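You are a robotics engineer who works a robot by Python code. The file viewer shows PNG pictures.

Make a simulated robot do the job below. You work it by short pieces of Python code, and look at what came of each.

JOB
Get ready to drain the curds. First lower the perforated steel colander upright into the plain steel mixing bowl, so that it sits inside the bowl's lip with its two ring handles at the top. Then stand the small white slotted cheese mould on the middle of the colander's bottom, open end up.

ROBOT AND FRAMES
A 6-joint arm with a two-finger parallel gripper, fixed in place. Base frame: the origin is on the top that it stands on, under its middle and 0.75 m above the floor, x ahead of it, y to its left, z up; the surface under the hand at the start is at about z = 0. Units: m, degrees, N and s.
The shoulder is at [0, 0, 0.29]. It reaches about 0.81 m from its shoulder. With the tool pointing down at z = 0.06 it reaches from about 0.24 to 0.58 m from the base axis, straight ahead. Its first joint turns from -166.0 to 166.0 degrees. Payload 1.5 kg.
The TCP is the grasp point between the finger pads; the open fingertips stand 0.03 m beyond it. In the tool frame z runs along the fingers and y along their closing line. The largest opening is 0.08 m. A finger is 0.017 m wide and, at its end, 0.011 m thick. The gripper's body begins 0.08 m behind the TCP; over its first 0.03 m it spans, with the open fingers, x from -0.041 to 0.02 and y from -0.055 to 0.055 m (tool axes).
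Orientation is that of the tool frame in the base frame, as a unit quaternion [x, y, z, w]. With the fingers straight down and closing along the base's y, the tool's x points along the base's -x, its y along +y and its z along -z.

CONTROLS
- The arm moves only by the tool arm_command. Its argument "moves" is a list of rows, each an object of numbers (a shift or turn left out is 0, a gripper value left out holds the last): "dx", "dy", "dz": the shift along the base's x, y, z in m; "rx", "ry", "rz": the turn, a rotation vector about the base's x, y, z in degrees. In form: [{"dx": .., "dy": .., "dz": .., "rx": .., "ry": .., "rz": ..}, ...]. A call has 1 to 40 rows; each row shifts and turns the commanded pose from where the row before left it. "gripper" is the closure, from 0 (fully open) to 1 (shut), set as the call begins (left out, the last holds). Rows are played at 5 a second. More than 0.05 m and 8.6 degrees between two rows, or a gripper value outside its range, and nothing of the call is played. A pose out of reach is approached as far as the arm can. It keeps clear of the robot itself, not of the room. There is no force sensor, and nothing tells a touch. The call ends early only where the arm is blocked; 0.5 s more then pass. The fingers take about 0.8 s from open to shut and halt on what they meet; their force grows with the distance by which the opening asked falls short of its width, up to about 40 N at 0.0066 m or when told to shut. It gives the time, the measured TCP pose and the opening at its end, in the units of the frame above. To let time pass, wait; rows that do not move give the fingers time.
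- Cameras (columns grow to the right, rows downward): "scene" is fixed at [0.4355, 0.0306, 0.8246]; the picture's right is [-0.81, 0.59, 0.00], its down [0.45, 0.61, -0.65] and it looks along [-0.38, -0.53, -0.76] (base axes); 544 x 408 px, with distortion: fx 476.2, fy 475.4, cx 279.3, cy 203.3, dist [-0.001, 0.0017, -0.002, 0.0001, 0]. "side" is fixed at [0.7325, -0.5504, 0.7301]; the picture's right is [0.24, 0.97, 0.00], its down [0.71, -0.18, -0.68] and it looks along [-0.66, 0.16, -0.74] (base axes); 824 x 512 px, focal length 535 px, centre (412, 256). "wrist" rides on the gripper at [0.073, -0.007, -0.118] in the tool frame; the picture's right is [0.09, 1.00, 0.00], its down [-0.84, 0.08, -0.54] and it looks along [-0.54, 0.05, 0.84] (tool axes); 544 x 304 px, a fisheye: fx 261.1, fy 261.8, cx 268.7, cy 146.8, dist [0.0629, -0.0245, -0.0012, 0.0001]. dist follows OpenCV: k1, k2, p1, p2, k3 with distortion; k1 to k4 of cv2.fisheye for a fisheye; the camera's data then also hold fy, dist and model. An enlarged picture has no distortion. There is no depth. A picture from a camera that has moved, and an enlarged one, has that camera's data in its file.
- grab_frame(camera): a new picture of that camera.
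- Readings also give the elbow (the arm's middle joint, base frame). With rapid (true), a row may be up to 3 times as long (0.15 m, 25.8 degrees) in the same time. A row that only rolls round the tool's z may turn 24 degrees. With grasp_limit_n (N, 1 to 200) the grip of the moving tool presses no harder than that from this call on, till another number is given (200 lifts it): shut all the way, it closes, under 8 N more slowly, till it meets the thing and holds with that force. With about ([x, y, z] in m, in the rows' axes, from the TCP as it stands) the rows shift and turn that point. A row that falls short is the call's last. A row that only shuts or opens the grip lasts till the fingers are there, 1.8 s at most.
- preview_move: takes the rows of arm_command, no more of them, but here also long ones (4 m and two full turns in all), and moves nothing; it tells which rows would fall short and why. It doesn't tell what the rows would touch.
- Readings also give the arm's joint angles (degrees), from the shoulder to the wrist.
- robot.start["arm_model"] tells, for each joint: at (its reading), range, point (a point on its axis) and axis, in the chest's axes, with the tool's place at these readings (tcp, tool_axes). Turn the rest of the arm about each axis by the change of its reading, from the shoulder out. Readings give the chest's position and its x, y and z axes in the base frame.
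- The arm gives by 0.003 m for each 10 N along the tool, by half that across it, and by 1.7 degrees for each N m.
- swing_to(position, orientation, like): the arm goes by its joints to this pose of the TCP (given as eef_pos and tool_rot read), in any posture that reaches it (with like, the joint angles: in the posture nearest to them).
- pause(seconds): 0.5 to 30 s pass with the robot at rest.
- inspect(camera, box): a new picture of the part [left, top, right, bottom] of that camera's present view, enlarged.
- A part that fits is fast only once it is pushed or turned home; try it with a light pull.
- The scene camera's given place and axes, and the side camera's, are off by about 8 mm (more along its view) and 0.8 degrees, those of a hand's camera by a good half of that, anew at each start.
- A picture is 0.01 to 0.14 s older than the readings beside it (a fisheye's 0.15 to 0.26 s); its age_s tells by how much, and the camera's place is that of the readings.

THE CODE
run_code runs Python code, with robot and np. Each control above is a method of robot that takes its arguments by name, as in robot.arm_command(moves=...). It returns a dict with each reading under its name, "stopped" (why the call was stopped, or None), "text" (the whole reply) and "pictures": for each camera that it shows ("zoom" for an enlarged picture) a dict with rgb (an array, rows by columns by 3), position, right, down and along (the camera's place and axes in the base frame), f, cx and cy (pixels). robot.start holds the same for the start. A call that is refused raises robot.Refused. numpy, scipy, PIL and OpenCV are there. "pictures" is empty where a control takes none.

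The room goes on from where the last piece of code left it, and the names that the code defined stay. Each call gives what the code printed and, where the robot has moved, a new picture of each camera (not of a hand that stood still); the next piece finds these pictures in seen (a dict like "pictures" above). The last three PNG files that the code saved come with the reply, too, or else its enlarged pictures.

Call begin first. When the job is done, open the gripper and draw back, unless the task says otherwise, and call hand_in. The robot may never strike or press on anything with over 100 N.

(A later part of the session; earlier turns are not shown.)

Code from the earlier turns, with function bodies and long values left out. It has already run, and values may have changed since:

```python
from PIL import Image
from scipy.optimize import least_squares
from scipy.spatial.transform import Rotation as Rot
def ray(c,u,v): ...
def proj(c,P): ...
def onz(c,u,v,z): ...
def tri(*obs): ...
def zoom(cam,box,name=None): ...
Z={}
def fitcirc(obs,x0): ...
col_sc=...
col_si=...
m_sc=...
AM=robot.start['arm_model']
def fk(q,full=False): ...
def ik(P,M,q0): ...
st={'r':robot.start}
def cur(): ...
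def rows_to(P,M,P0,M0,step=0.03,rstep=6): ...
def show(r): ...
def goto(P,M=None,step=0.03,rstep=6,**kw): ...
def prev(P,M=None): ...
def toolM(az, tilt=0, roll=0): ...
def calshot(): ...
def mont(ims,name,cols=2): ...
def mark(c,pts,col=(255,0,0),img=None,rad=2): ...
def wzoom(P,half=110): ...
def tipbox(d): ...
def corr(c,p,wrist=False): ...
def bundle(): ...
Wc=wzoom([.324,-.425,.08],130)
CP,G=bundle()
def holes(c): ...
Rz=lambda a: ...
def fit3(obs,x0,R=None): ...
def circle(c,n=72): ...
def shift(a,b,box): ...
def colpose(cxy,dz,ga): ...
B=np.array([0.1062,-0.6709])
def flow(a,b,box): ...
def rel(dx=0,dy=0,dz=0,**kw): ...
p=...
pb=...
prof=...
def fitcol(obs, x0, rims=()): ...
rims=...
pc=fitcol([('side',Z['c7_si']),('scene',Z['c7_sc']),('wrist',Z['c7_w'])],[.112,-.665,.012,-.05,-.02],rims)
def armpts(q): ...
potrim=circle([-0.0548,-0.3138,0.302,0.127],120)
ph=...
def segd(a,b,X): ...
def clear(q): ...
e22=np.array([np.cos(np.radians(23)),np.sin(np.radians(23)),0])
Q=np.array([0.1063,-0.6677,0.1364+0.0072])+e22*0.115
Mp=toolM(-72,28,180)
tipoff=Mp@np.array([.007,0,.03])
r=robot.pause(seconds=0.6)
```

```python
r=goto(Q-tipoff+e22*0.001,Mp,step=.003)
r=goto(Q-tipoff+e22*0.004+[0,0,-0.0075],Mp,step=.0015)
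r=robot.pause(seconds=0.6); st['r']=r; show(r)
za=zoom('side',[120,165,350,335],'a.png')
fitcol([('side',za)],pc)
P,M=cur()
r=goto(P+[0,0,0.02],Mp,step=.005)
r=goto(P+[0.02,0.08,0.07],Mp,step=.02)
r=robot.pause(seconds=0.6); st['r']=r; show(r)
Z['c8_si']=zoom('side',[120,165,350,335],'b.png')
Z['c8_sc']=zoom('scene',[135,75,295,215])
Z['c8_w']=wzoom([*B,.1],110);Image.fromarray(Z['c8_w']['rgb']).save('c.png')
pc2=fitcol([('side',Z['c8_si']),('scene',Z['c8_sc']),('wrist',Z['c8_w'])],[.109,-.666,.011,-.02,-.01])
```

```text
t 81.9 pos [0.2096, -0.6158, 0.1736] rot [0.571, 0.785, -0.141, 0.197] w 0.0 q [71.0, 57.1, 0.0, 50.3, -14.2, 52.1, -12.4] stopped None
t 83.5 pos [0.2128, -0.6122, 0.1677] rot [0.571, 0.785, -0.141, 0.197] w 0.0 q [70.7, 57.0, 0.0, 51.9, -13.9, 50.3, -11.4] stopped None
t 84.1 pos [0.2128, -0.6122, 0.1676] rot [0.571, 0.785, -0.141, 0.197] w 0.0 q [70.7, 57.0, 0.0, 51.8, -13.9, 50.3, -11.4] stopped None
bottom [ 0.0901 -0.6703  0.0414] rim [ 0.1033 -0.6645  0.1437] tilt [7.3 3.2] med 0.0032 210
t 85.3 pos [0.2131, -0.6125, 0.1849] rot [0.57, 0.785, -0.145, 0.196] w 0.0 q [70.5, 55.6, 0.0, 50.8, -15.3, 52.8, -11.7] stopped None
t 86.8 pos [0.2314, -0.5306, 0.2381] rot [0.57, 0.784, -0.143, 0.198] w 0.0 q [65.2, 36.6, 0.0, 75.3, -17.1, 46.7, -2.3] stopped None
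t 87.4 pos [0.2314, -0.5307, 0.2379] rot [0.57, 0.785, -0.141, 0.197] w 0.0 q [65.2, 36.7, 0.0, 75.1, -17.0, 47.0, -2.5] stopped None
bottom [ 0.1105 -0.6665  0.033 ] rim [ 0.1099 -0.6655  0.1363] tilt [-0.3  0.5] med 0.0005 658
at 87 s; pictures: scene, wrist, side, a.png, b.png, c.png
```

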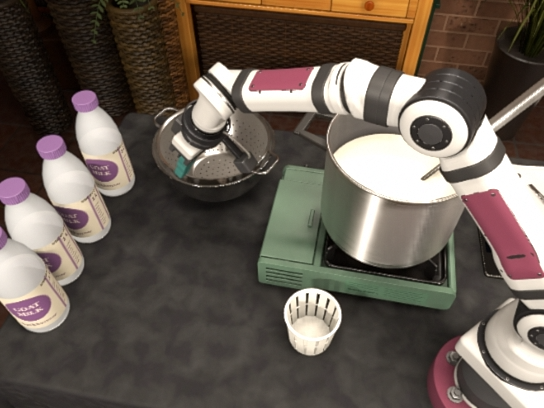

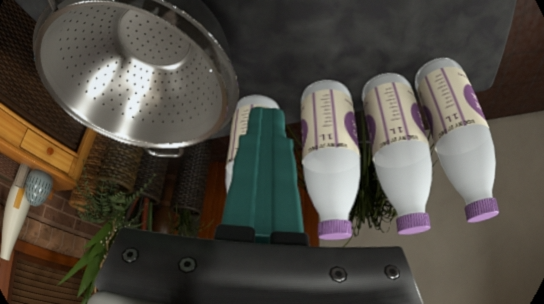

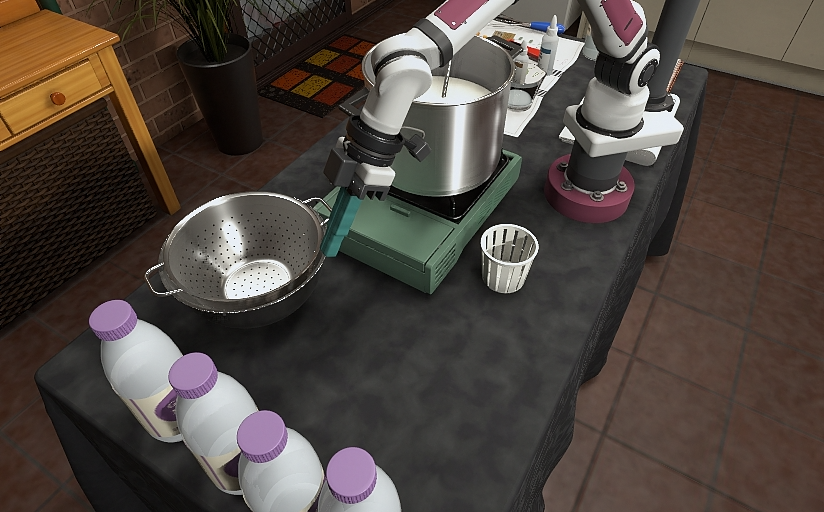

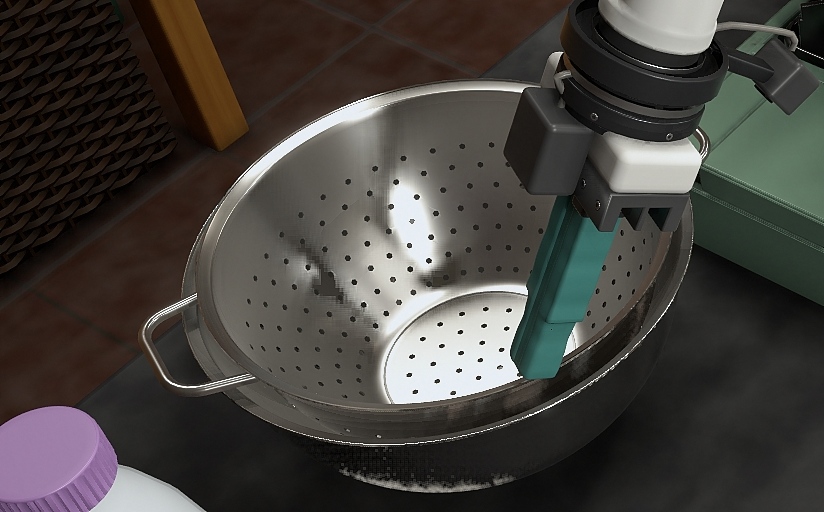

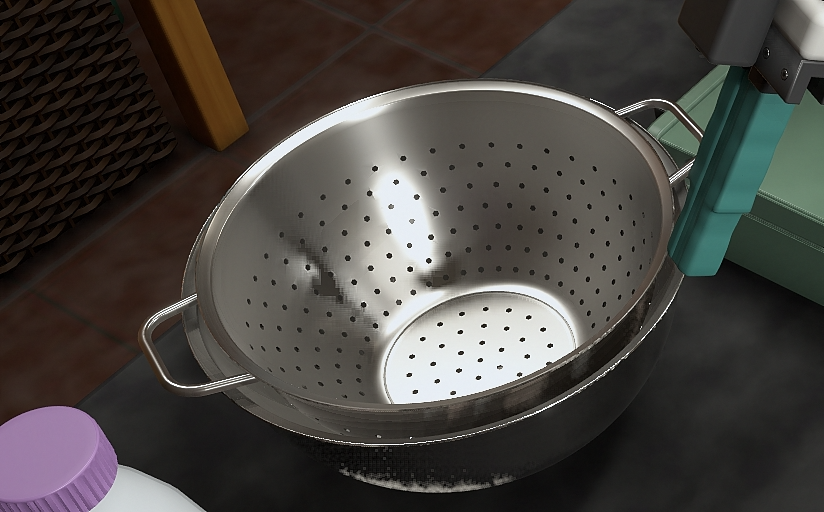

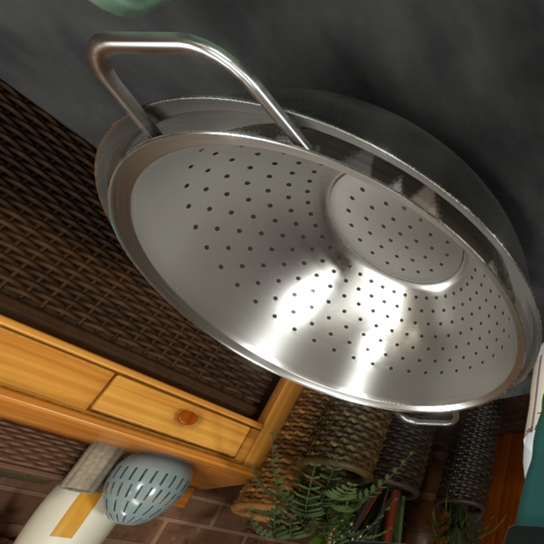

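```python
CB=np.array([0.1103,-0.6662,0.033]); MO=np.array([0.169,-0.2447,0.0])
def mgrasp(base,az,t,side,camup,slope=5,H=0.085):
    # az: lean azimuth; side=+1: grip point to the left of the lean direction
    e=np.array([np.cos(np.radians(az)),np.sin(np.radians(az)),0]); n=side*np.array([-e[1],e[0],0])
    M=toolM(az,t,0 if camup else 180)
    Rs=Rot.from_rotvec(np.radians(slope)*np.cross([0,0,1],n)).as_matrix()
    M=Rs@M
    rim=base+n*0.0455+[0,0,H]
    # middle of the touching part of the pad lies 11 mm under the rim
    mid=rim+Rs@np.array([0,0,-0.011])
    return mid-M[:,2]*0.016,M
def iks(P,M):
    out=[];a=-np.degrees(np.arctan2(P[1],P[0]))
    for q5,q6 in ((-30,60),(30,-60),(-100,50),(100,-50),(60,50),(-60,-50)):
        for q7 in (-120,0,120):
            q,e=ik(P,M,[a,45,0,70,q5,q6,q7])
            if e<1e-3 and not any(np.abs(q-o).max()<3 for o in out): out.append(q)
    return out
for camup in (0,1):
  for side in (1,-1):
    for t,dl in ((35,22),(40,25)):
        L=0.209*np.sin(np.radians(t)); Rr=0.062
        az=-81-dl-side*np.degrees(np.arctan2(Rr,L))*-1
        # wrist direction from the centre
        P,M=mgrasp(CB,az,t,side,camup)
        w=P-M[:,2]*.225
        print('camup',camup,'side',side,'t',t,'az',round(az),'wrist',w.round(3),np.linalg.norm(w-[0,0,.29]).round(3))
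        for q in iks(P,M): print('   ',q,{k:float(v) for k,v in clear(q).items()}, 'up',ik(P+[0,0.02,.13],M,q))
```

```text
camup 0 side 1 t 35 az -76 wrist [ 0.136 -0.517  0.304] 0.535
    [ 75.3  60.2   0.   58.9 -17.5  30.3  -1.4] {'upper': 0.082, 'fore': 0.074, 'tool': 0.104, 'cam': 0.143, 'camz': 0.175, 'ez': 0.414} up (array([ 74.7,  46.1,   0. ,  58.9, -19.4,  46.8,  -8.8]), 0.0)
camup 0 side 1 t 40 az -81 wrist [ 0.147 -0.504  0.291] 0.525
    [ 73.8  59.3   0.   63.6 -32.3  22.6  22.1] {'upper': 0.087, 'fore': 0.074, 'tool': 0.104, 'cam': 0.156, 'camz': 0.163, 'ez': 0.418} up (array([ 73.1,  44.3,   0. ,  64.8, -26.6,  37.9,   7.6]), 0.0)
    [  73.8   59.3    0.    63.6  159.2  -22.6 -146.6] {'upper': 0.087, 'fore': 0.074, 'tool': 0.104, 'cam': 0.156, 'camz': 0.163, 'ez': 0.418} up (array([  72.1,   43.4,    0. ,   67.9,  164. ,  -34.3, -145.9]), 0.0546)
camup 0 side -1 t 35 az -130 wrist [ 0.153 -0.521  0.304] 0.543
    [ 73.7  62.2   0.   54.7 -52.2  52.8  67.6] {'upper': 0.079, 'fore': 0.077, 'tool': 0.119, 'cam': 0.163, 'camz': 0.174, 'ez': 0.404} up (array([ 73. ,  48.3,   0. ,  54.8, -50.3,  66.9,  53.6]), 0.0)
    [ 73.7  62.3   0.   54.7 155.7 -52.8 -84.6] {'upper': 0.078, 'fore': 0.076, 'tool': 0.119, 'cam': 0.164, 'camz': 0.173, 'ez': 0.403} up (array([ 72.8,  47.6,   0. ,  56.7, 164. , -64.9, -88.8]), 0.0207)
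camup 0 side -1 t 40 az -131 wrist [ 0.166 -0.509  0.291] 0.536
    [ 72.   61.7   0.   58.5 -61.5  51.   78.3] {'upper': 0.083, 'fore': 0.078, 'tool': 0.122, 'cam': 0.174, 'camz': 0.163, 'ez': 0.406} up (array([ 71.3,  47. ,   0. ,  59.9, -57.1,  63.2,  62.9]), 0.0)
    [ 72.   61.8   0.   58.5 145.3 -51.  -74.8] {'upper': 0.082, 'fore': 0.078, 'tool': 0.122, 'cam': 0.174, 'camz': 0.162, 'ez': 0.406} up (array([ 71.3,  47. ,   0. ,  59.9, 157.1, -63.2, -82.9]), 0.0)
camup 1 side 1 t 35 az -76 wrist [ 0.136 -0.517  0.304] 0.535
camup 1 side 1 t 40 az -81 wrist [ 0.147 -0.504  0.291] 0.525
    [  73.8   59.3    0.    63.6  -32.3   22.6 -157.9] {'upper': 0.087, 'fore': 0.074, 'tool': 0.104, 'cam': 0.209, 'camz': 0.256, 'ez': 0.418} up (array([  73.1,   44.3,    0. ,   64.9,  -26.9,   37.7, -172. ]), 0.0022)
    [ 73.8  59.3   0.   63.6 159.2 -22.6  33.5] {'upper': 0.087, 'fore': 0.074, 'tool': 0.104, 'cam': 0.209, 'camz': 0.256, 'ez': 0.418} up (array([ 72.1,  43.4,   0. ,  67.9, 164. , -34.3,  34.1]), 0.0545)
camup 1 side -1 t 35 az -130 wrist [ 0.153 -0.521  0.304] 0.543
    [  73.7   62.3    0.    54.7  -52.2   52.8 -112.5] {'upper': 0.078, 'fore': 0.076, 'tool': 0.119, 'cam': 0.16, 'camz': 0.258, 'ez': 0.403} up (array([  73. ,   48.3,    0. ,   54.7,  -50.3,   66.9, -126.4]), 0.0)
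    [ 73.7  62.3   0.   54.6 155.7 -52.8  95.4] {'upper': 0.078, 'fore': 0.076, 'tool': 0.119, 'cam': 0.16, 'camz': 0.259, 'ez': 0.403} up (array([ 72.8,  47.6,   0. ,  56.7, 164. , -65. ,  91.2]), 0.0208)
camup 1 side -1 t 40 az -131 wrist [ 0.166 -0.509  0.291] 0.536
    [  72.    61.8    0.    58.5  -61.5   51.  -101.7] {'upper': 0.082, 'fore': 0.078, 'tool': 0.122, 'cam': 0.156, 'camz': 0.256, 'ez': 0.406} up (array([  71.3,   47. ,    0. ,   59.9,  -57.1,   63.2, -117.1]), 0.0)
    [ 72.   61.8   0.   58.5 145.4 -51.  105.2] {'upper': 0.082, 'fore': 0.078, 'tool': 0.122, 'cam': 0.156, 'camz': 0.256, 'ez': 0.406} up (array([ 71.3,  47. ,   0. ,  59.8, 157.1, -63.2,  97. ]), 0.0)
at 87 s; pictures: none, as the robot has not moved
```

```python
colrim=np.r_[circle([*CB[:2],.137,.12],90),circle([*CB[:2],.137,.15],90)]
def bodyclear(P,M):
    X=(colrim-P)@M
    def bd(lo_,hi_): return np.linalg.norm(np.maximum(0,np.maximum(lo_-X,X-hi_)),axis=1).min()
    return round(min(bd(np.array([-.041,-.055,-.11]),np.array([.02,.055,-.08])),bd(np.array([-.06,-.045,-.2]),np.array([.045,.045,-.095]))),3)
for t in (33,37,41,45):
    for az in (-120,-130,-140):
        P,M=mgrasp(CB,az,t,-1,1)
        q,e=ik(P,M,[73,62,0,55,-52,53,-112]); q2,e2=ik(P+[0.01,0.02,.13],M,q)
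        print(t,az,q,e,e2,{k:float(v) for k,v in clear(q).items()},bodyclear(P,M))
for az in (-130,-145,-160,-175):
    P,M=mgrasp(MO,az,39,-1,1)
    print(az,P.round(3),ik(P,M,[30,20,0,120,-70,70,-100]),ik(P+[0,0,.17],M,[30,20,0,120,-70,70,-100]))
```

```text
33 -120 [  76.8   60.     0.    58.3  -42.8   44.  -125.7] 0.0 0.0 {'upper': 0.081, 'fore': 0.072, 'tool': 0.099, 'cam': 0.164, 'camz': 0.259, 'ez': 0.415} 0.025
33 -130 [  74.4   62.6    0.    52.9  -48.7   53.9 -116.9] 0.0 0.0 {'upper': 0.076, 'fore': 0.075, 'tool': 0.118, 'cam': 0.161, 'camz': 0.259, 'ez': 0.402} 0.025
33 -140 [  72.3   67.2    0.    43.4  -52.9   66.3 -112.6] 0.0 0.0 {'upper': 0.065, 'fore': 0.071, 'tool': 0.139, 'cam': 0.161, 'camz': 0.26, 'ez': 0.379} 0.025
37 -120 [  75.7   58.8    0.    62.9  -51.3   39.8 -114.7] 0.0 0.0 {'upper': 0.086, 'fore': 0.072, 'tool': 0.094, 'cam': 0.159, 'camz': 0.258, 'ez': 0.42} 0.019
37 -130 [  73.1   61.8    0.    56.8  -55.7   51.2 -108.3] 0.0 0.0 {'upper': 0.081, 'fore': 0.077, 'tool': 0.118, 'cam': 0.158, 'camz': 0.257, 'ez': 0.406} 0.019
37 -140 [  70.9   66.7    0.    46.5  -58.5   64.7 -106.2] 0.0 0.0 {'upper': 0.069, 'fore': 0.074, 'tool': 0.143, 'cam': 0.16, 'camz': 0.258, 'ez': 0.382} 0.019
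41 -120 [  74.6   58.1    0.    66.8  -61.7   37.3 -102.6] 0.0 0.0 {'upper': 0.09, 'fore': 0.071, 'tool': 0.093, 'cam': 0.154, 'camz': 0.256, 'ez': 0.424} 0.011
41 -130 [ 71.9  61.4   0.   59.9 -63.4  49.8 -99.7] 0.0 0.0 {'upper': 0.084, 'fore': 0.078, 'tool': 0.121, 'cam': 0.155, 'camz': 0.256, 'ez': 0.408} 0.01
41 -140 [  69.6   66.6    0.    48.9  -64.3   64.  -100.2] 0.0 0.0 {'upper': 0.072, 'fore': 0.077, 'tool': 0.147, 'cam': 0.159, 'camz': 0.257, 'ez': 0.382} 0.011
45 -120 [ 73.6  57.9   0.   69.9 -73.3  36.6 -90.4] 0.0 0.0 {'upper': 0.092, 'fore': 0.069, 'tool': 0.095, 'cam': 0.15, 'camz': 0.253, 'ez': 0.425} 0.002
45 -130 [ 70.7  61.4   0.   62.4 -71.4  49.6 -91.4] 0.0 0.0 {'upper': 0.086, 'fore': 0.079, 'tool': 0.125, 'cam': 0.153, 'camz': 0.254, 'ez': 0.408} 0.003
45 -140 [ 68.4  67.    0.   50.7 -70.3  64.2 -94.6] 0.0 0.0 {'upper': 0.074, 'fore': 0.078, 'tool': 0.152, 'cam': 0.158, 'camz': 0.253, 'ez': 0.38} 0.002
-130 [ 0.141 -0.208  0.086] (array([ 22.1,  30. ,   0. , 143.5, -83.3,  47.7, -14.3]), 0.0) (array([ 22.1,  -4.5,   0. , 135.5, -64.7,  77.6, -68.1]), 0.0)
-145 [ 0.151 -0.202  0.086] (array([ 22.7,  32.7,   0. , 134.2, -66.1,  54. , -22.6]), 0.0) (array([ 22.7,   3.2,   0. , 127. , -61.8,  87.2, -63.2]), 0.0)
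-160 [ 0.163 -0.198  0.086] (array([ 25. ,  36.1,   0. , 124.9, -54.9,  62. , -27.4]), 0.0) (array([ 25. ,  10.2,   0. , 118.1, -59.2,  96.3, -59.6]), 0.0)
-175 [ 0.175 -0.198  0.086] (array([ 28.5,  39.6,   0. , 115.8, -47.3,  70.5, -29.4]), 0.0) (array([ 28.5,  16.4,   0. , 109.4, -56.9, 104.9, -56.4]), 0.0)
at 87 s; pictures: none, as the robot has not moved
```

```python
T=35
Pm,Mm=mgrasp(MO,-160,T,-1,1)
way=[(np.array([0.28,-0.33,0.27]),toolM(150,0)),(np.array([0.25,-0.22,0.25]),toolM(-160,15)),(Pm+[0,0,0.10],Mm)]
q=st['r']['joint angles']
for P,M in way:
    q,e=ik(P,M,q); print(q,e,{k:float(v) for k,v in clear(q).items()})
for P,M in way:
    r=goto(P,M,gripper=0.6)
    if r['stopped']: break
r=robot.pause(seconds=0.8); st['r']=r; show(r)
Z['m_w']=wzoom(MO+[0,0,.06],90);Image.fromarray(Z['m_w']['rgb']).save('c.png')
Z['m_si2']=zoom('side',[455,190,585,305],'b.png')
```

```text
[ 49.7  25.5   0.   81.6 -25.3  86.7 -45. ] 0.0 {'upper': 0.176, 'fore': 0.257, 'tool': 0.208, 'cam': 0.165, 'camz': 0.388, 'ez': 0.548}
[ 33.3  14.4   0.  103.9 -37.1  84.5 -72.6] 0.0 {'upper': 0.188, 'fore': 0.285, 'tool': 0.199, 'cam': 0.173, 'camz': 0.383, 'ez': 0.574}
[ 26.7  16.1   0.  125.1 -52.5  76.7 -46.7] 0.0 {'upper': 0.189, 'fore': 0.251, 'tool': 0.163, 'cam': 0.129, 'camz': 0.326, 'ez': 0.57}
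t 89.6 pos [0.2797, -0.3297, 0.2721] rot [0.261, 0.965, -0.003, 0.001] w 0.032 q [49.4, 25.3, 0.0, 81.3, -25.7, 87.1, -44.5] stopped None
t 91.7 pos [0.2513, -0.2196, 0.2495] rot [-0.174, 0.976, -0.023, -0.131] w 0.032 q [33.0, 14.9, 0.0, 103.6, -37.4, 84.7, -72.5] stopped None
t 93.0 pos [0.1612, -0.201, 0.1876] rot [-0.152, 0.941, -0.091, -0.289] w 0.032 q [27.2, 16.2, 0.0, 125.0, -52.7, 76.8, -47.3] stopped None
t 93.8 pos [0.1615, -0.2011, 0.1877] rot [-0.154, 0.94, -0.092, -0.289] w 0.032 q [27.3, 16.2, 0.0, 124.8, -52.6, 76.9, -47.5] stopped None
at 94 s; pictures: scene, wrist, side, c.png, b.png
```

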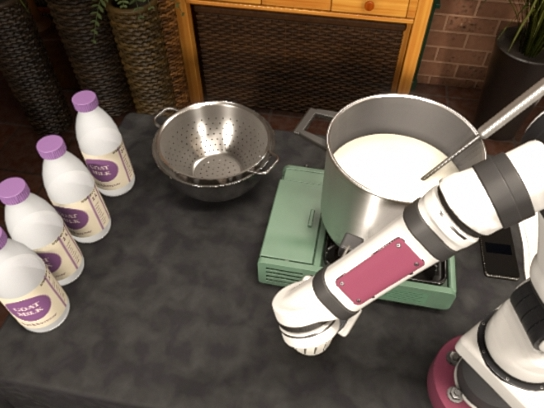

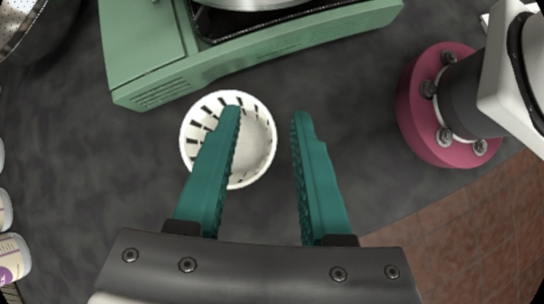

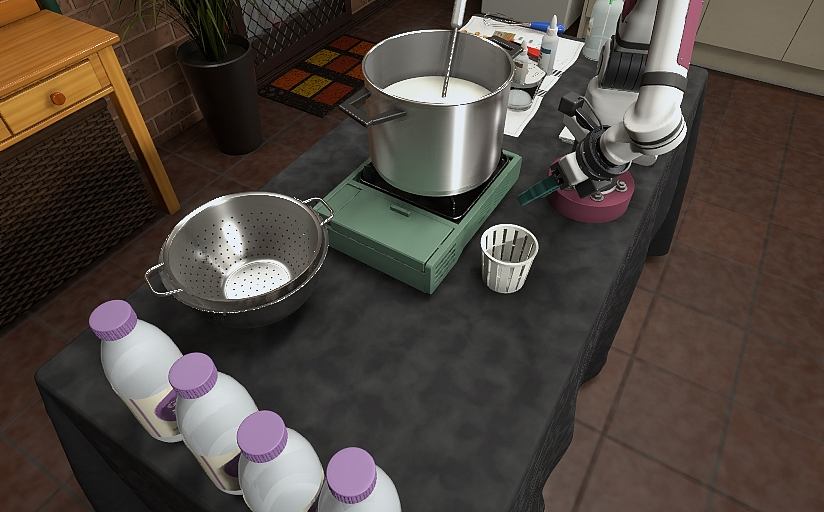

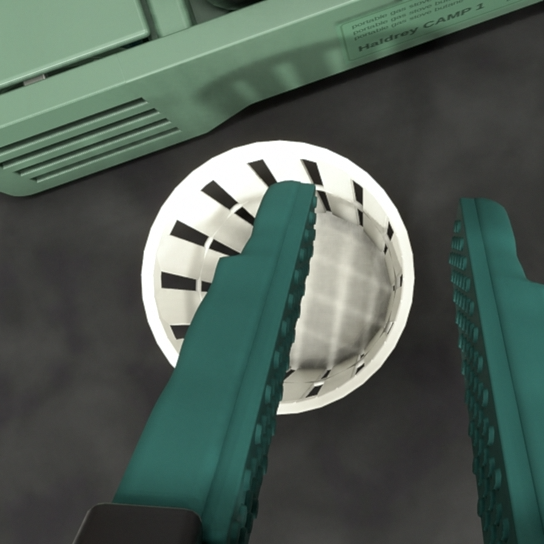

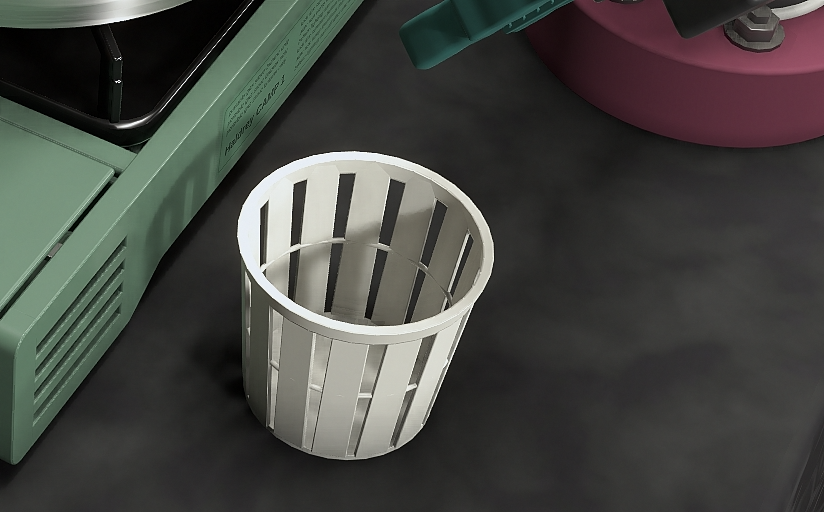

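```python
m_w=[(278,140),(210,159),(160,208),(141,275),(152,326),(175,364),(285,414),(345,394),(395,346),(415,278),(398,212),(345,158)]
m_si2=[(358,151),(295,162),(252,192),(237,235),(255,280),(310,322),(380,336),(440,321),(480,292),(494,250),(475,203),(420,165)]
pm=fit3([('wrist',Z['m_w'],m_w),('side',Z['m_si2'],m_si2),('scene',Z['m_sc'],m_sc)],[*MO[:2],.085,.048])
print(fitcirc([(corr(Z['m_w'],CP['wrist']),m_w),(corr(Z['m_si2'],CP['side']),m_si2),(corr(Z['m_sc'],CP['scene']),m_sc)],[*MO[:2],.085,.048]))
print('base',fitcirc([(corr(Z['m_si2'],CP['side']),[(246,402),(270,433),(310,454),(350,460),(395,449),(421,428)]),(corr(Z['m_sc'],CP['scene']),[(170,303),(195,338),(235,360),(270,365),(310,353),(345,323)])],[*MO[:2],0,.04]))
```

```text
centre [ 0.1698 -0.2452  0.0861] R 0.0477 tilt deg (normal toward x,y) [ 0.5 -0.5] rms 0.0005
(array([ 0.1697, -0.2452,  0.0861,  0.0477]), np.float64(0.0005))
base (array([ 0.1698, -0.2454,  0.0036,  0.0389]), np.float64(0.0004))
at 94 s; pictures: none, as the robot has not moved
```

```python
MO=np.array([0.1697,-0.2452,0.0])
Pm,Mm=mgrasp(MO,-160,T,-1,1,slope=4.6)
ref=robot.grab_frame(camera='side')['pictures']['side']['rgb']
for s_ in (.055,.04,.032,.024,.016,.008,0):
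    r=goto(Pm+[0,0,s_],Mm,step=.012 if s_>.05 else .004)
    im=robot.grab_frame(camera='side')['pictures']['side']['rgb']
    sh=shift(ref,im,(476,258,524,298)); print(s_,sh.round(2))
    if r['stopped'] or np.abs(sh).max()>0.9: break
r=robot.pause(seconds=0.6); st['r']=r; show(r); print(Pm)
Z['m_w']=zoom('wrist',[130,40,340,250],'c.png')
Z['m_si2']=zoom('side',[455,190,585,305],'b.png')
```

```text
t 95.1 pos [0.1625, -0.1974, 0.1399] rot [-0.154, 0.94, -0.092, -0.289] w 0.032 q [26.5, 23.8, 0.0, 127.0, -51.8, 67.0, -37.9] stopped None
0.055 [ 0.01 -0.  ]
t 96.2 pos [0.1643, -0.1984, 0.1273] rot [-0.154, 0.94, -0.092, -0.289] w 0.032 q [26.7, 26.0, 0.0, 126.7, -51.9, 65.1, -36.0] stopped None
0.04 [ 0.06 -0.09]
t 97.3 pos [0.1627, -0.2007, 0.1181] rot [-0.151, 0.941, -0.086, -0.289] w 0.032 q [27.3, 27.6, 0.0, 126.7, -51.8, 63.4, -35.1] stopped None
0.032 [-0.05 -0.04]
t 98.0 pos [0.1628, -0.1991, 0.1119] rot [-0.155, 0.941, -0.087, -0.289] w 0.032 q [26.9, 28.7, 0.0, 127.0, -52.1, 62.0, -33.7] stopped None
0.024 [ 0.04 -0.03]
t 98.9 pos [0.1624, -0.1987, 0.104] rot [-0.155, 0.94, -0.094, -0.29] w 0.032 q [26.5, 30.2, 0.0, 127.4, -52.9, 60.4, -30.8] stopped None
0.016 [ 0.02 -0.07]
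t 99.8 pos [0.1628, -0.1987, 0.0953] rot [-0.151, 0.941, -0.087, -0.29] w 0.032 q [27.1, 32.0, 0.0, 126.6, -52.4, 59.3, -30.5] stopped None
0.008 [ 0.01 -0.03]
t 100.9 pos [0.1639, -0.2006, 0.0859] rot [-0.154, 0.941, -0.09, -0.288] w 0.032 q [26.9, 33.2, 0.0, 127.1, -53.1, 57.3, -28.3] stopped None
0 [ 0.04 -0.09]
t 101.5 pos [0.1637, -0.2003, 0.0859] rot [-0.154, 0.941, -0.09, -0.287] w 0.032 q [26.9, 33.1, 0.0, 127.2, -53.1, 57.3, -28.2] stopped None
[ 0.16270407 -0.19914644  0.08709965]
at 101 s; pictures: scene, wrist, side, c.png, b.png
```

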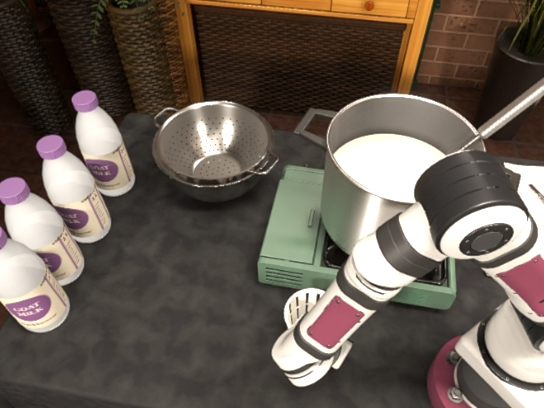

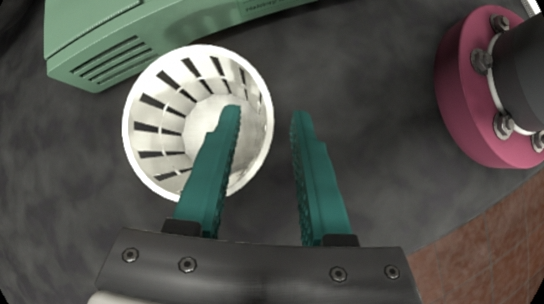

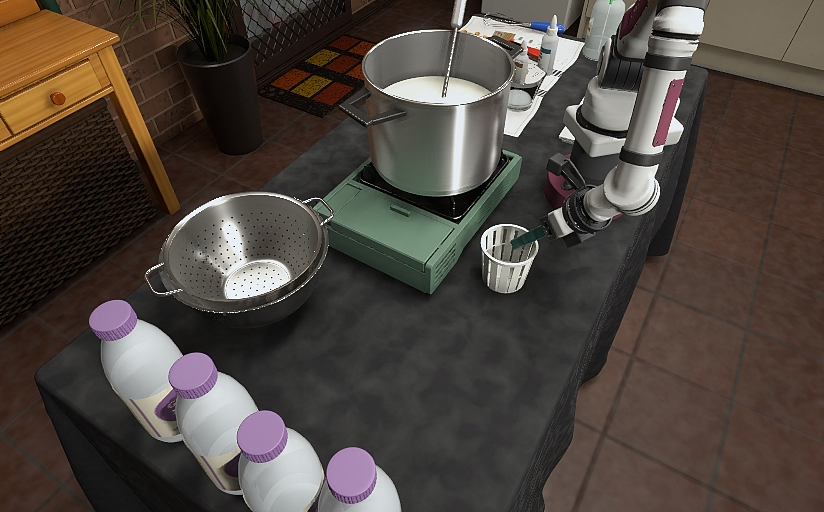

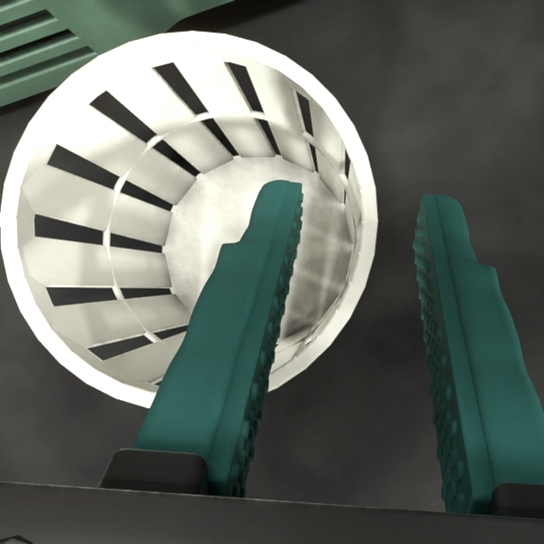

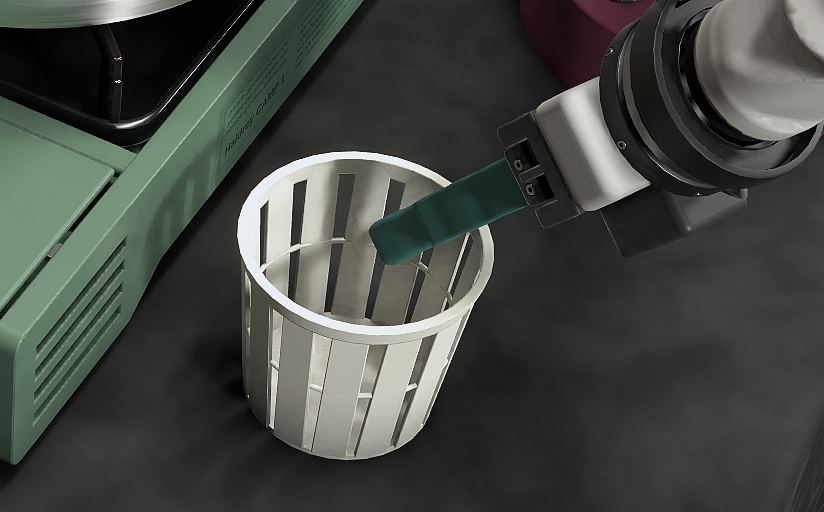

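```python
r=robot.arm_command(moves=[{}],gripper=0.86,grasp_limit_n=15); st['r']=r; show(r)
r=robot.arm_command(moves=[{}]*6,gripper=1.0,grasp_limit_n=15); st['r']=r; show(r)
zoom('side',[455,190,585,305],'a.png')
P,M=cur()
r=goto(P+[0,0,.03],Mm,step=.005)
r=robot.pause(seconds=0.8); st['r']=r; show(r)
Z['m_w3']=zoom('wrist',[110,30,320,240],'c.png')
Z['m_si3']=zoom('side',[455,185,585,300],'b.png')
```

```text
t 103.0 pos [0.1637, -0.2003, 0.0858] rot [-0.154, 0.941, -0.09, -0.287] w 0.0111 q [26.9, 33.1, 0.0, 127.2, -53.1, 57.2, -28.2] stopped None
t 104.8 pos [0.1639, -0.2004, 0.0861] rot [-0.154, 0.941, -0.093, -0.287] w 0.0033 q [26.8, 33.1, 0.0, 127.2, -53.3, 57.3, -27.9] stopped None
t 106.3 pos [0.1636, -0.1978, 0.1172] rot [-0.151, 0.941, -0.087, -0.289] w 0.0033 q [26.9, 27.9, 0.0, 126.7, -51.7, 63.2, -34.6] stopped None
t 107.1 pos [0.1634, -0.1979, 0.1168] rot [-0.151, 0.941, -0.087, -0.29] w 0.0033 q [26.9, 28.0, 0.0, 126.6, -51.7, 63.2, -34.5] stopped None
at 107 s; pictures: scene, wrist, side, a.png, c.png, b.png
```

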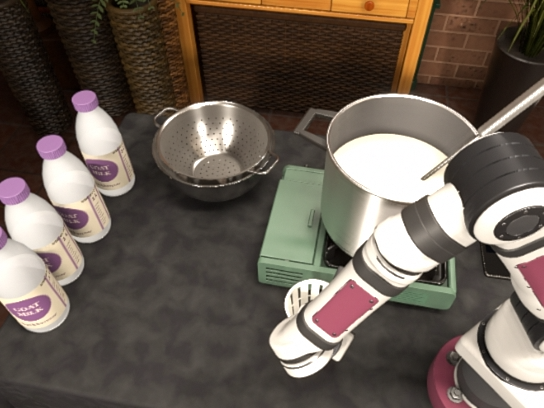

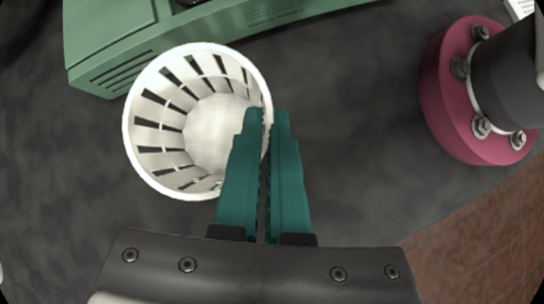

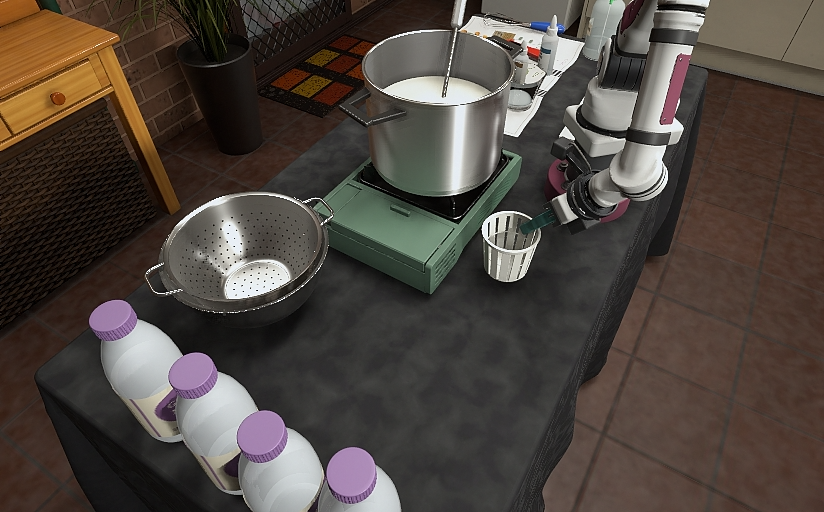

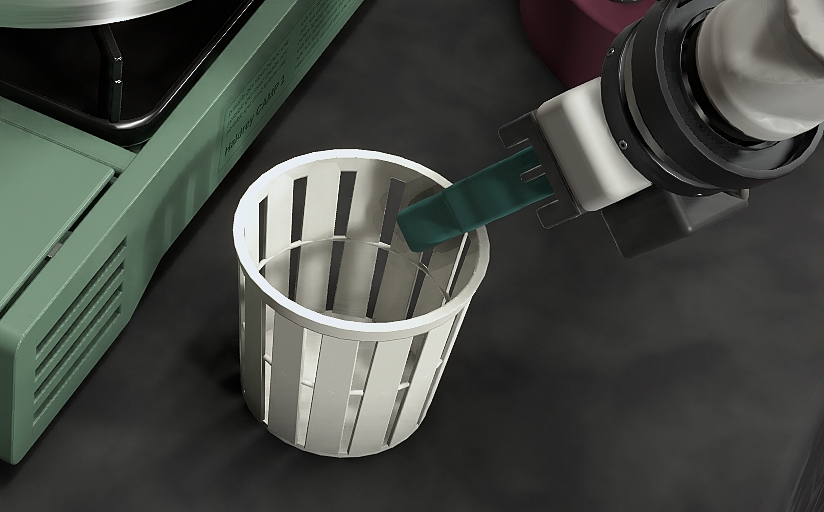

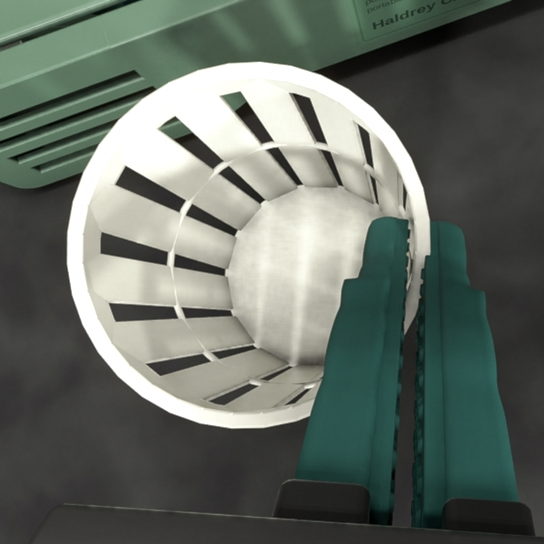

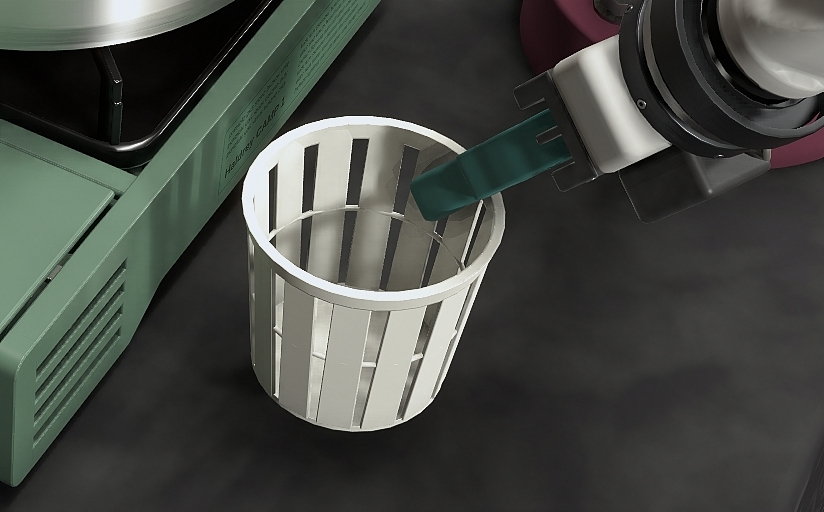

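```python
pm=fit3([('wrist',Z['m_w3'],[(250,62),(165,80),(100,140),(67,245),(85,328),(145,396),(240,428),(300,418),(350,88),(405,145),(428,205)]),('side',Z['m_si3'],[(365,116),(300,128),(258,158),(243,200),(262,247),(315,287),(385,302),(445,288),(488,260),(506,215),(430,130)])],[*MO[:2],.116,.048],R=.0477)
print('base',fitcirc([(corr(Z['m_si3'],CP['side']),[(251,368),(275,402),(315,425),(358,432),(402,421),(430,400)])],[*MO[:2],.033,.04]))
cb_=corr(Z['m_si3'],CP['side'])
pts_=np.array([onz(cb_,u,v,pm[2]-.0825)[:2] for u,v in [(251,368),(275,402),(315,425),(358,432),(402,421),(430,400)]])
print(least_squares(lambda c:np.linalg.norm(pts_-c,axis=1)-.0389,pm[:2]).x)
P,M=cur()
relM=M.T@(pm[:3]-P)  # rim centre in the tool frame
print(relM, Mm.T@(MO+[0,0,.086]-Pm))
def mpose(xy,zb,az):
    Mz=Rz(az+160)@Mm
    return np.r_[xy,zb+.086]-Mz@relM,Mz
way=[mpose([.20,-.26],.12,-160),mpose([.22,-.38],.16,-150),mpose([.19,-.55],.165,-135),mpose(CB[:2],.16,-128)]
q=st['r']['joint angles'];P0,M0=cur()
for P,M in way+[mpose(CB[:2],.033,-128)]:
    for s_ in (.5,1):
        Pi=P0+(P-P0)*s_;Mi=Rot.from_rotvec(Rot.from_matrix(M@M0.T).as_rotvec()*s_).as_matrix()@M0
        q,e=ik(Pi,Mi,q); print(Pi.round(3),q,e,{k:float(v) for k,v in clear(q).items()})
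    P0,M0=P,M
```

```text
centre [ 0.1678 -0.2454  0.1146] R 0.0477 tilt deg (normal toward x,y) [ 0.1 -1.3] rms 0.0004
base (array([ 0.7341, -0.5501,  0.7287,  0.    ]), np.float64(0.0))
[ 0.16761682 -0.24510271]
[ 0.00634552 -0.04588507  0.01145323] [ 0.00478806 -0.04543364  0.00916194]
[ 0.179 -0.205  0.162] [ 26.6  22.6   0.  121.7 -51.7  73.8 -44.3] 0.0 {'upper': 0.188, 'fore': 0.253, 'tool': 0.188, 'cam': 0.139, 'camz': 0.301, 'ez': 0.556}
[ 0.195 -0.213  0.208] [ 26.4  18.9   0.  115.1 -53.6  84.9 -53.8] 0.0 {'upper': 0.189, 'fore': 0.273, 'tool': 0.171, 'cam': 0.157, 'camz': 0.347, 'ez': 0.565}
[ 0.201 -0.273  0.228] [ 33.4  20.7   0.  107.3 -58.2  85.4 -65.4] 0.0 {'upper': 0.186, 'fore': 0.263, 'tool': 0.151, 'cam': 0.153, 'camz': 0.367, 'ez': 0.561}
[ 0.207 -0.334  0.248] [ 39.5  24.    0.   97.6 -60.9  85.6 -77.3] 0.0 {'upper': 0.183, 'fore': 0.257, 'tool': 0.146, 'cam': 0.163, 'camz': 0.386, 'ez': 0.552}
[ 0.186 -0.422  0.251] [ 49.8  29.    0.   88.8 -61.1  77.3 -89.8] 0.0 {'upper': 0.173, 'fore': 0.228, 'tool': 0.137, 'cam': 0.163, 'camz': 0.389, 'ez': 0.538}
[ 0.166 -0.509  0.253] [  58.8   37.     0.    74.6  -58.1   71.6 -105.2] 0.0 {'upper': 0.156, 'fore': 0.202, 'tool': 0.126, 'cam': 0.163, 'camz': 0.392, 'ez': 0.512}
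[ 0.123 -0.569  0.251] [  66.8   43.     0.    64.4  -54.    67.7 -116.9] 0.0 {'upper': 0.137, 'fore': 0.176, 'tool': 0.125, 'cam': 0.166, 'camz': 0.389, 'ez': 0.49}
[ 0.081 -0.628  0.248] [  73.9   52.9    0.    46.4  -48.9   69.2 -132.8] 0.0 {'upper': 0.105, 'fore': 0.143, 'tool': 0.145, 'cam': 0.189, 'camz': 0.387, 'ez': 0.448}
[ 0.081 -0.628  0.185] [  73.9   55.8    0.    54.   -49.4   58.4 -122.7] 0.0 {'upper': 0.097, 'fore': 0.112, 'tool': 0.126, 'cam': 0.163, 'camz': 0.323, 'ez': 0.434}
[ 0.081 -0.628  0.121] [  73.9   61.1    0.    56.8  -51.6   50.5 -113.7] 0.0 {'upper': 0.082, 'fore': 0.078, 'tool': 0.115, 'cam': 0.16, 'camz': 0.26, 'ez': 0.409}
at 107 s; pictures: none, as the robot has not moved
```

```python
for P,M in way:
    r=goto(P,M,step=.018,rstep=3)
    if r['stopped']: break
r=robot.pause(seconds=0.8); st['r']=r; show(r)
Z['m_w4']=zoom('wrist',[90,0,400,260],'c.png')
Z['m_si4']=zoom('side',[150,120,350,320],'b.png')
```

```text
t 108.8 pos [0.1933, -0.2136, 0.2089] rot [-0.154, 0.94, -0.09, -0.291] w 0.0033 q [26.5, 18.8, 0.0, 115.1, -53.9, 85.0, -54.1] stopped None
t 110.9 pos [0.2074, -0.3354, 0.2483] rot [-0.236, 0.924, -0.114, -0.279] w 0.0035 q [39.6, 24.1, 0.0, 97.1, -60.8, 85.7, -77.7] stopped None
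t 113.2 pos [0.1661, -0.5089, 0.2515] rot [-0.354, 0.884, -0.15, -0.265] w 0.0035 q [58.7, 37.1, 0.0, 74.5, -58.2, 71.7, -105.3] stopped None
t 115.5 pos [0.0802, -0.6297, 0.2491] rot [-0.405, 0.862, -0.169, -0.254] w 0.0035 q [74.1, 52.7, 0.0, 46.5, -48.8, 68.9, -132.5] stopped None
t 116.3 pos [0.0805, -0.6295, 0.2491] rot [-0.405, 0.862, -0.169, -0.254] w 0.0033 q [74.0, 52.7, 0.0, 46.6, -48.8, 68.9, -132.5] stopped None
at 116 s; pictures: scene, wrist, side, c.png, b.png
```

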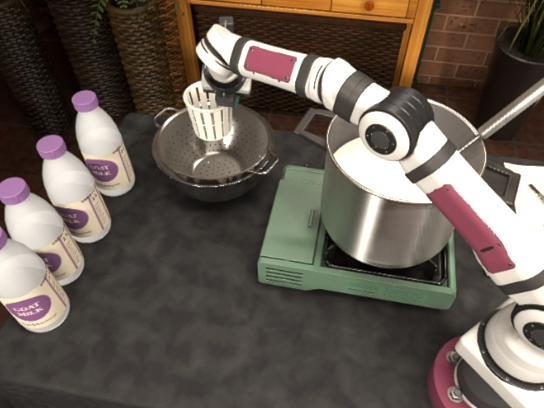

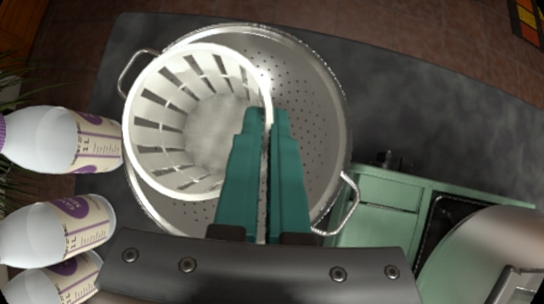

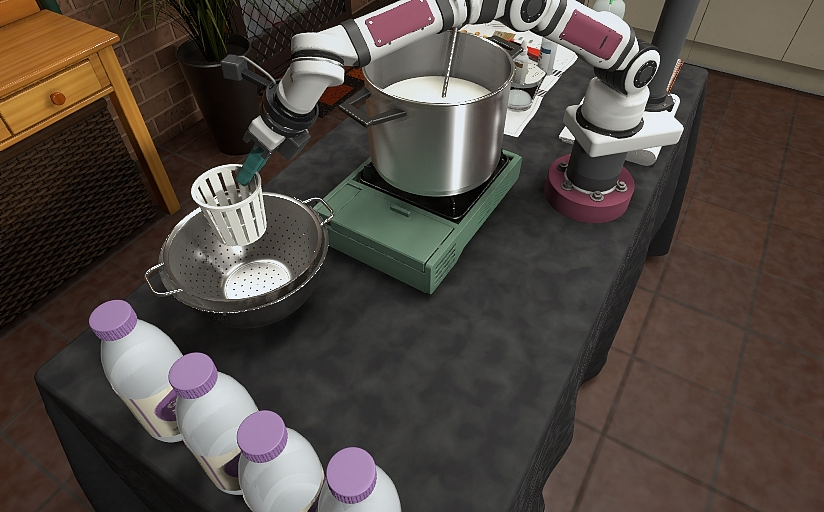

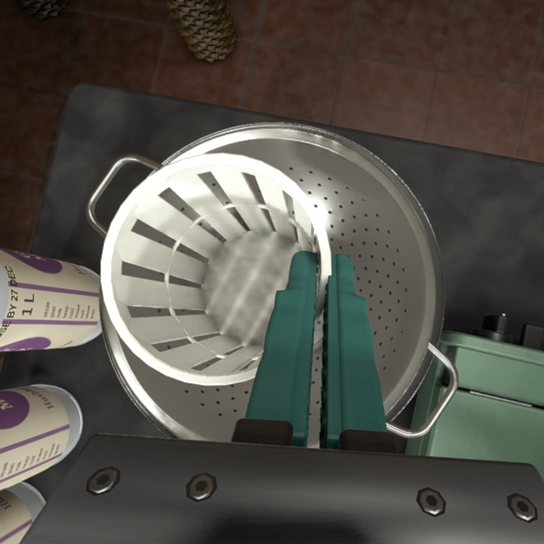

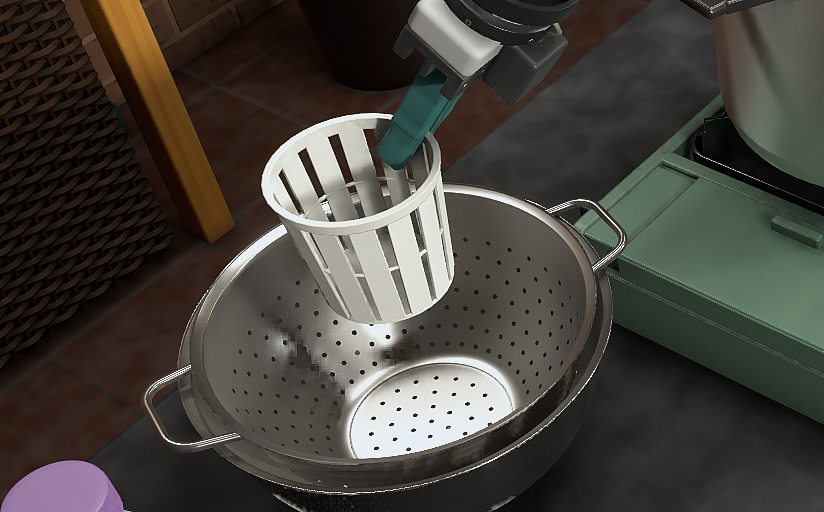

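```python
P,M=mpose(CB[:2],.062,-128)
r=goto(P,M,step=.01)
r=robot.pause(seconds=0.8); st['r']=r; show(r); print(P)
Z['m_w5']=zoom('wrist',[60,0,420,280],'c.png')
Z['m_si5']=zoom('side',[150,150,350,320],'b.png')
zoom('side',[300,0,620,190],'a.png');
Z['m_sc5']=zoom('scene',[135,75,295,215])
```

```text
t 118.6 pos [0.0833, -0.6259, 0.1496] rot [-0.407, 0.863, -0.163, -0.251] w 0.0033 q [73.7, 58.4, 0.0, 55.8, -50.4, 54.6, -118.0] stopped None
t 119.4 pos [0.0832, -0.6258, 0.1498] rot [-0.407, 0.863, -0.163, -0.251] w 0.0033 q [73.7, 58.4, 0.0, 55.8, -50.3, 54.7, -118.1] stopped None
[ 0.08114028 -0.62848508  0.15004386]
at 119 s; pictures: scene, wrist, side, c.png, b.png, a.png
```

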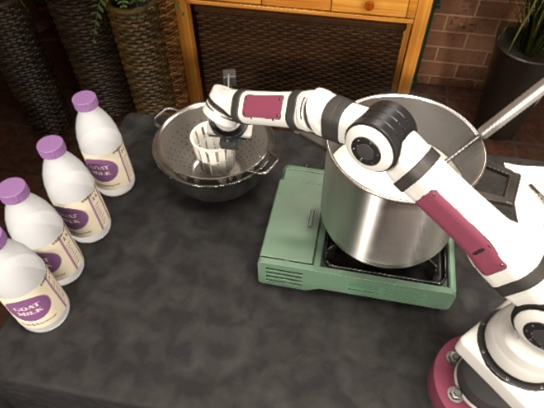

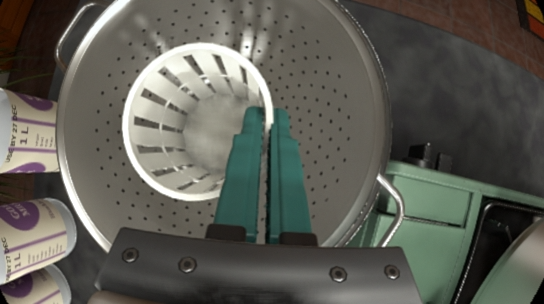

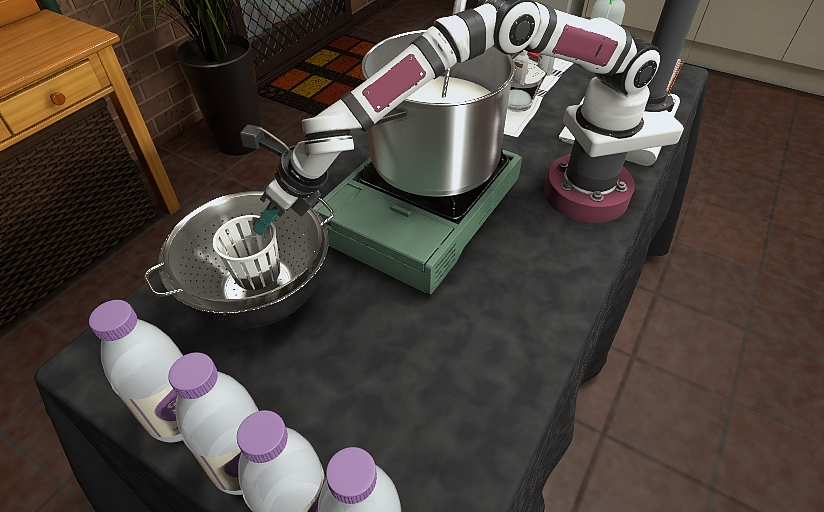

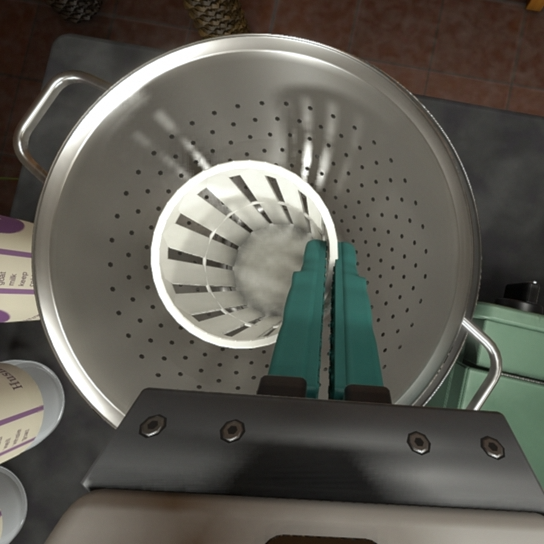

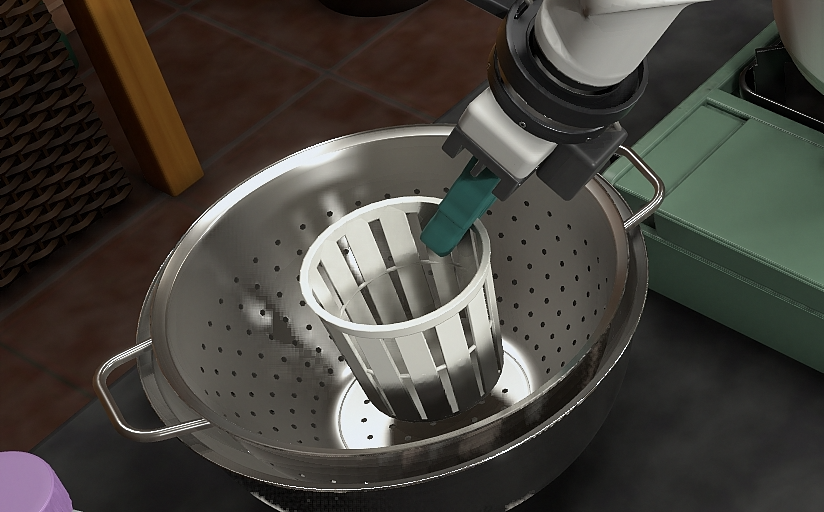

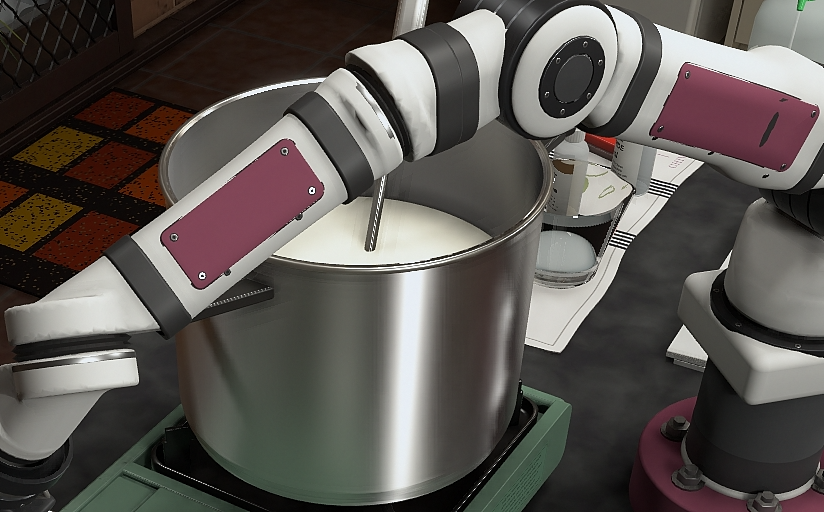

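```python
wr=[(275,34),(190,45),(110,88),(50,170),(32,255),(48,345),(90,408),(350,57),(420,103),(462,175),(477,255),(466,315),(440,365)]
pc3=fitcol([('side',Z['m_si5']),('wrist',Z['m_w5']),('side',Z['m_si4']),('scene',Z['c8_sc'])],pc2,[('wrist',Z['m_w5'],wr)])
pm=fit3([('wrist',Z['m_w5'],[(247,160),(195,176),(162,210),(150,255),(163,303),(200,338),(245,349),(295,173),(328,205),(338,235)]),('side',Z['m_si5'],[(415,196),(360,207),(315,242),(299,280),(318,317),(375,333),(430,320),(475,290),(491,252)])],[*CB[:2],.148,.048],R=.0477)
P,M=cur(); print('pred rim',P+M@relM)
cb_=corr(Z['m_si5'],CP['side'])
pts_=np.array([onz(cb_,u,v,pm[2]-.0825)[:2] for u,v in [(368,400),(390,416),(420,421),(460,412),(490,393),(503,370)]])
print('base',least_squares(lambda c:np.linalg.norm(pts_-c,axis=1)-.0389,pm[:2]).x)
Pf,Mf=mpose(CB[:2],.031,-128); q,e=ik(Pf,Mf,r['joint angles'])
# wrist knuckle
def axis6(q):
    R=np.eye(3)
    for i in (0,1,3,4):
        a=np.array(AM['axis'][i]);R=R@Rot.from_rotvec(a/np.linalg.norm(a)*np.radians(q[i]-AM['at'][i])).as_matrix()
    return R@np.array(AM['axis'][5])
w=armpts(q)[2];a6=axis6(q);print(w,a6,[np.linalg.norm(np.r_[potrim,ph]-(w-a6*s),axis=1).min().round(3) for s in (0,.03,.06)])
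```

```text
bottom [ 0.1108 -0.6667  0.0331] rim [ 0.1115 -0.6648  0.1364] tilt [0.4 1. ] med 0.0007 842
centre [ 0.1126 -0.6624  0.1482] R 0.0477 tilt deg (normal toward x,y) [ 1.  -0.5] rms 0.0005
pred rim [ 0.11230254 -0.66354577  0.14752385]
base [ 0.1109595  -0.66048044]
[ 0.14940016 -0.51763847  0.30295991] [ 0.54921775  0.03239258 -0.83502776] [np.float64(0.115), np.float64(0.111), np.float64(0.114)]
at 119 s; pictures: none, as the robot has not moved
```

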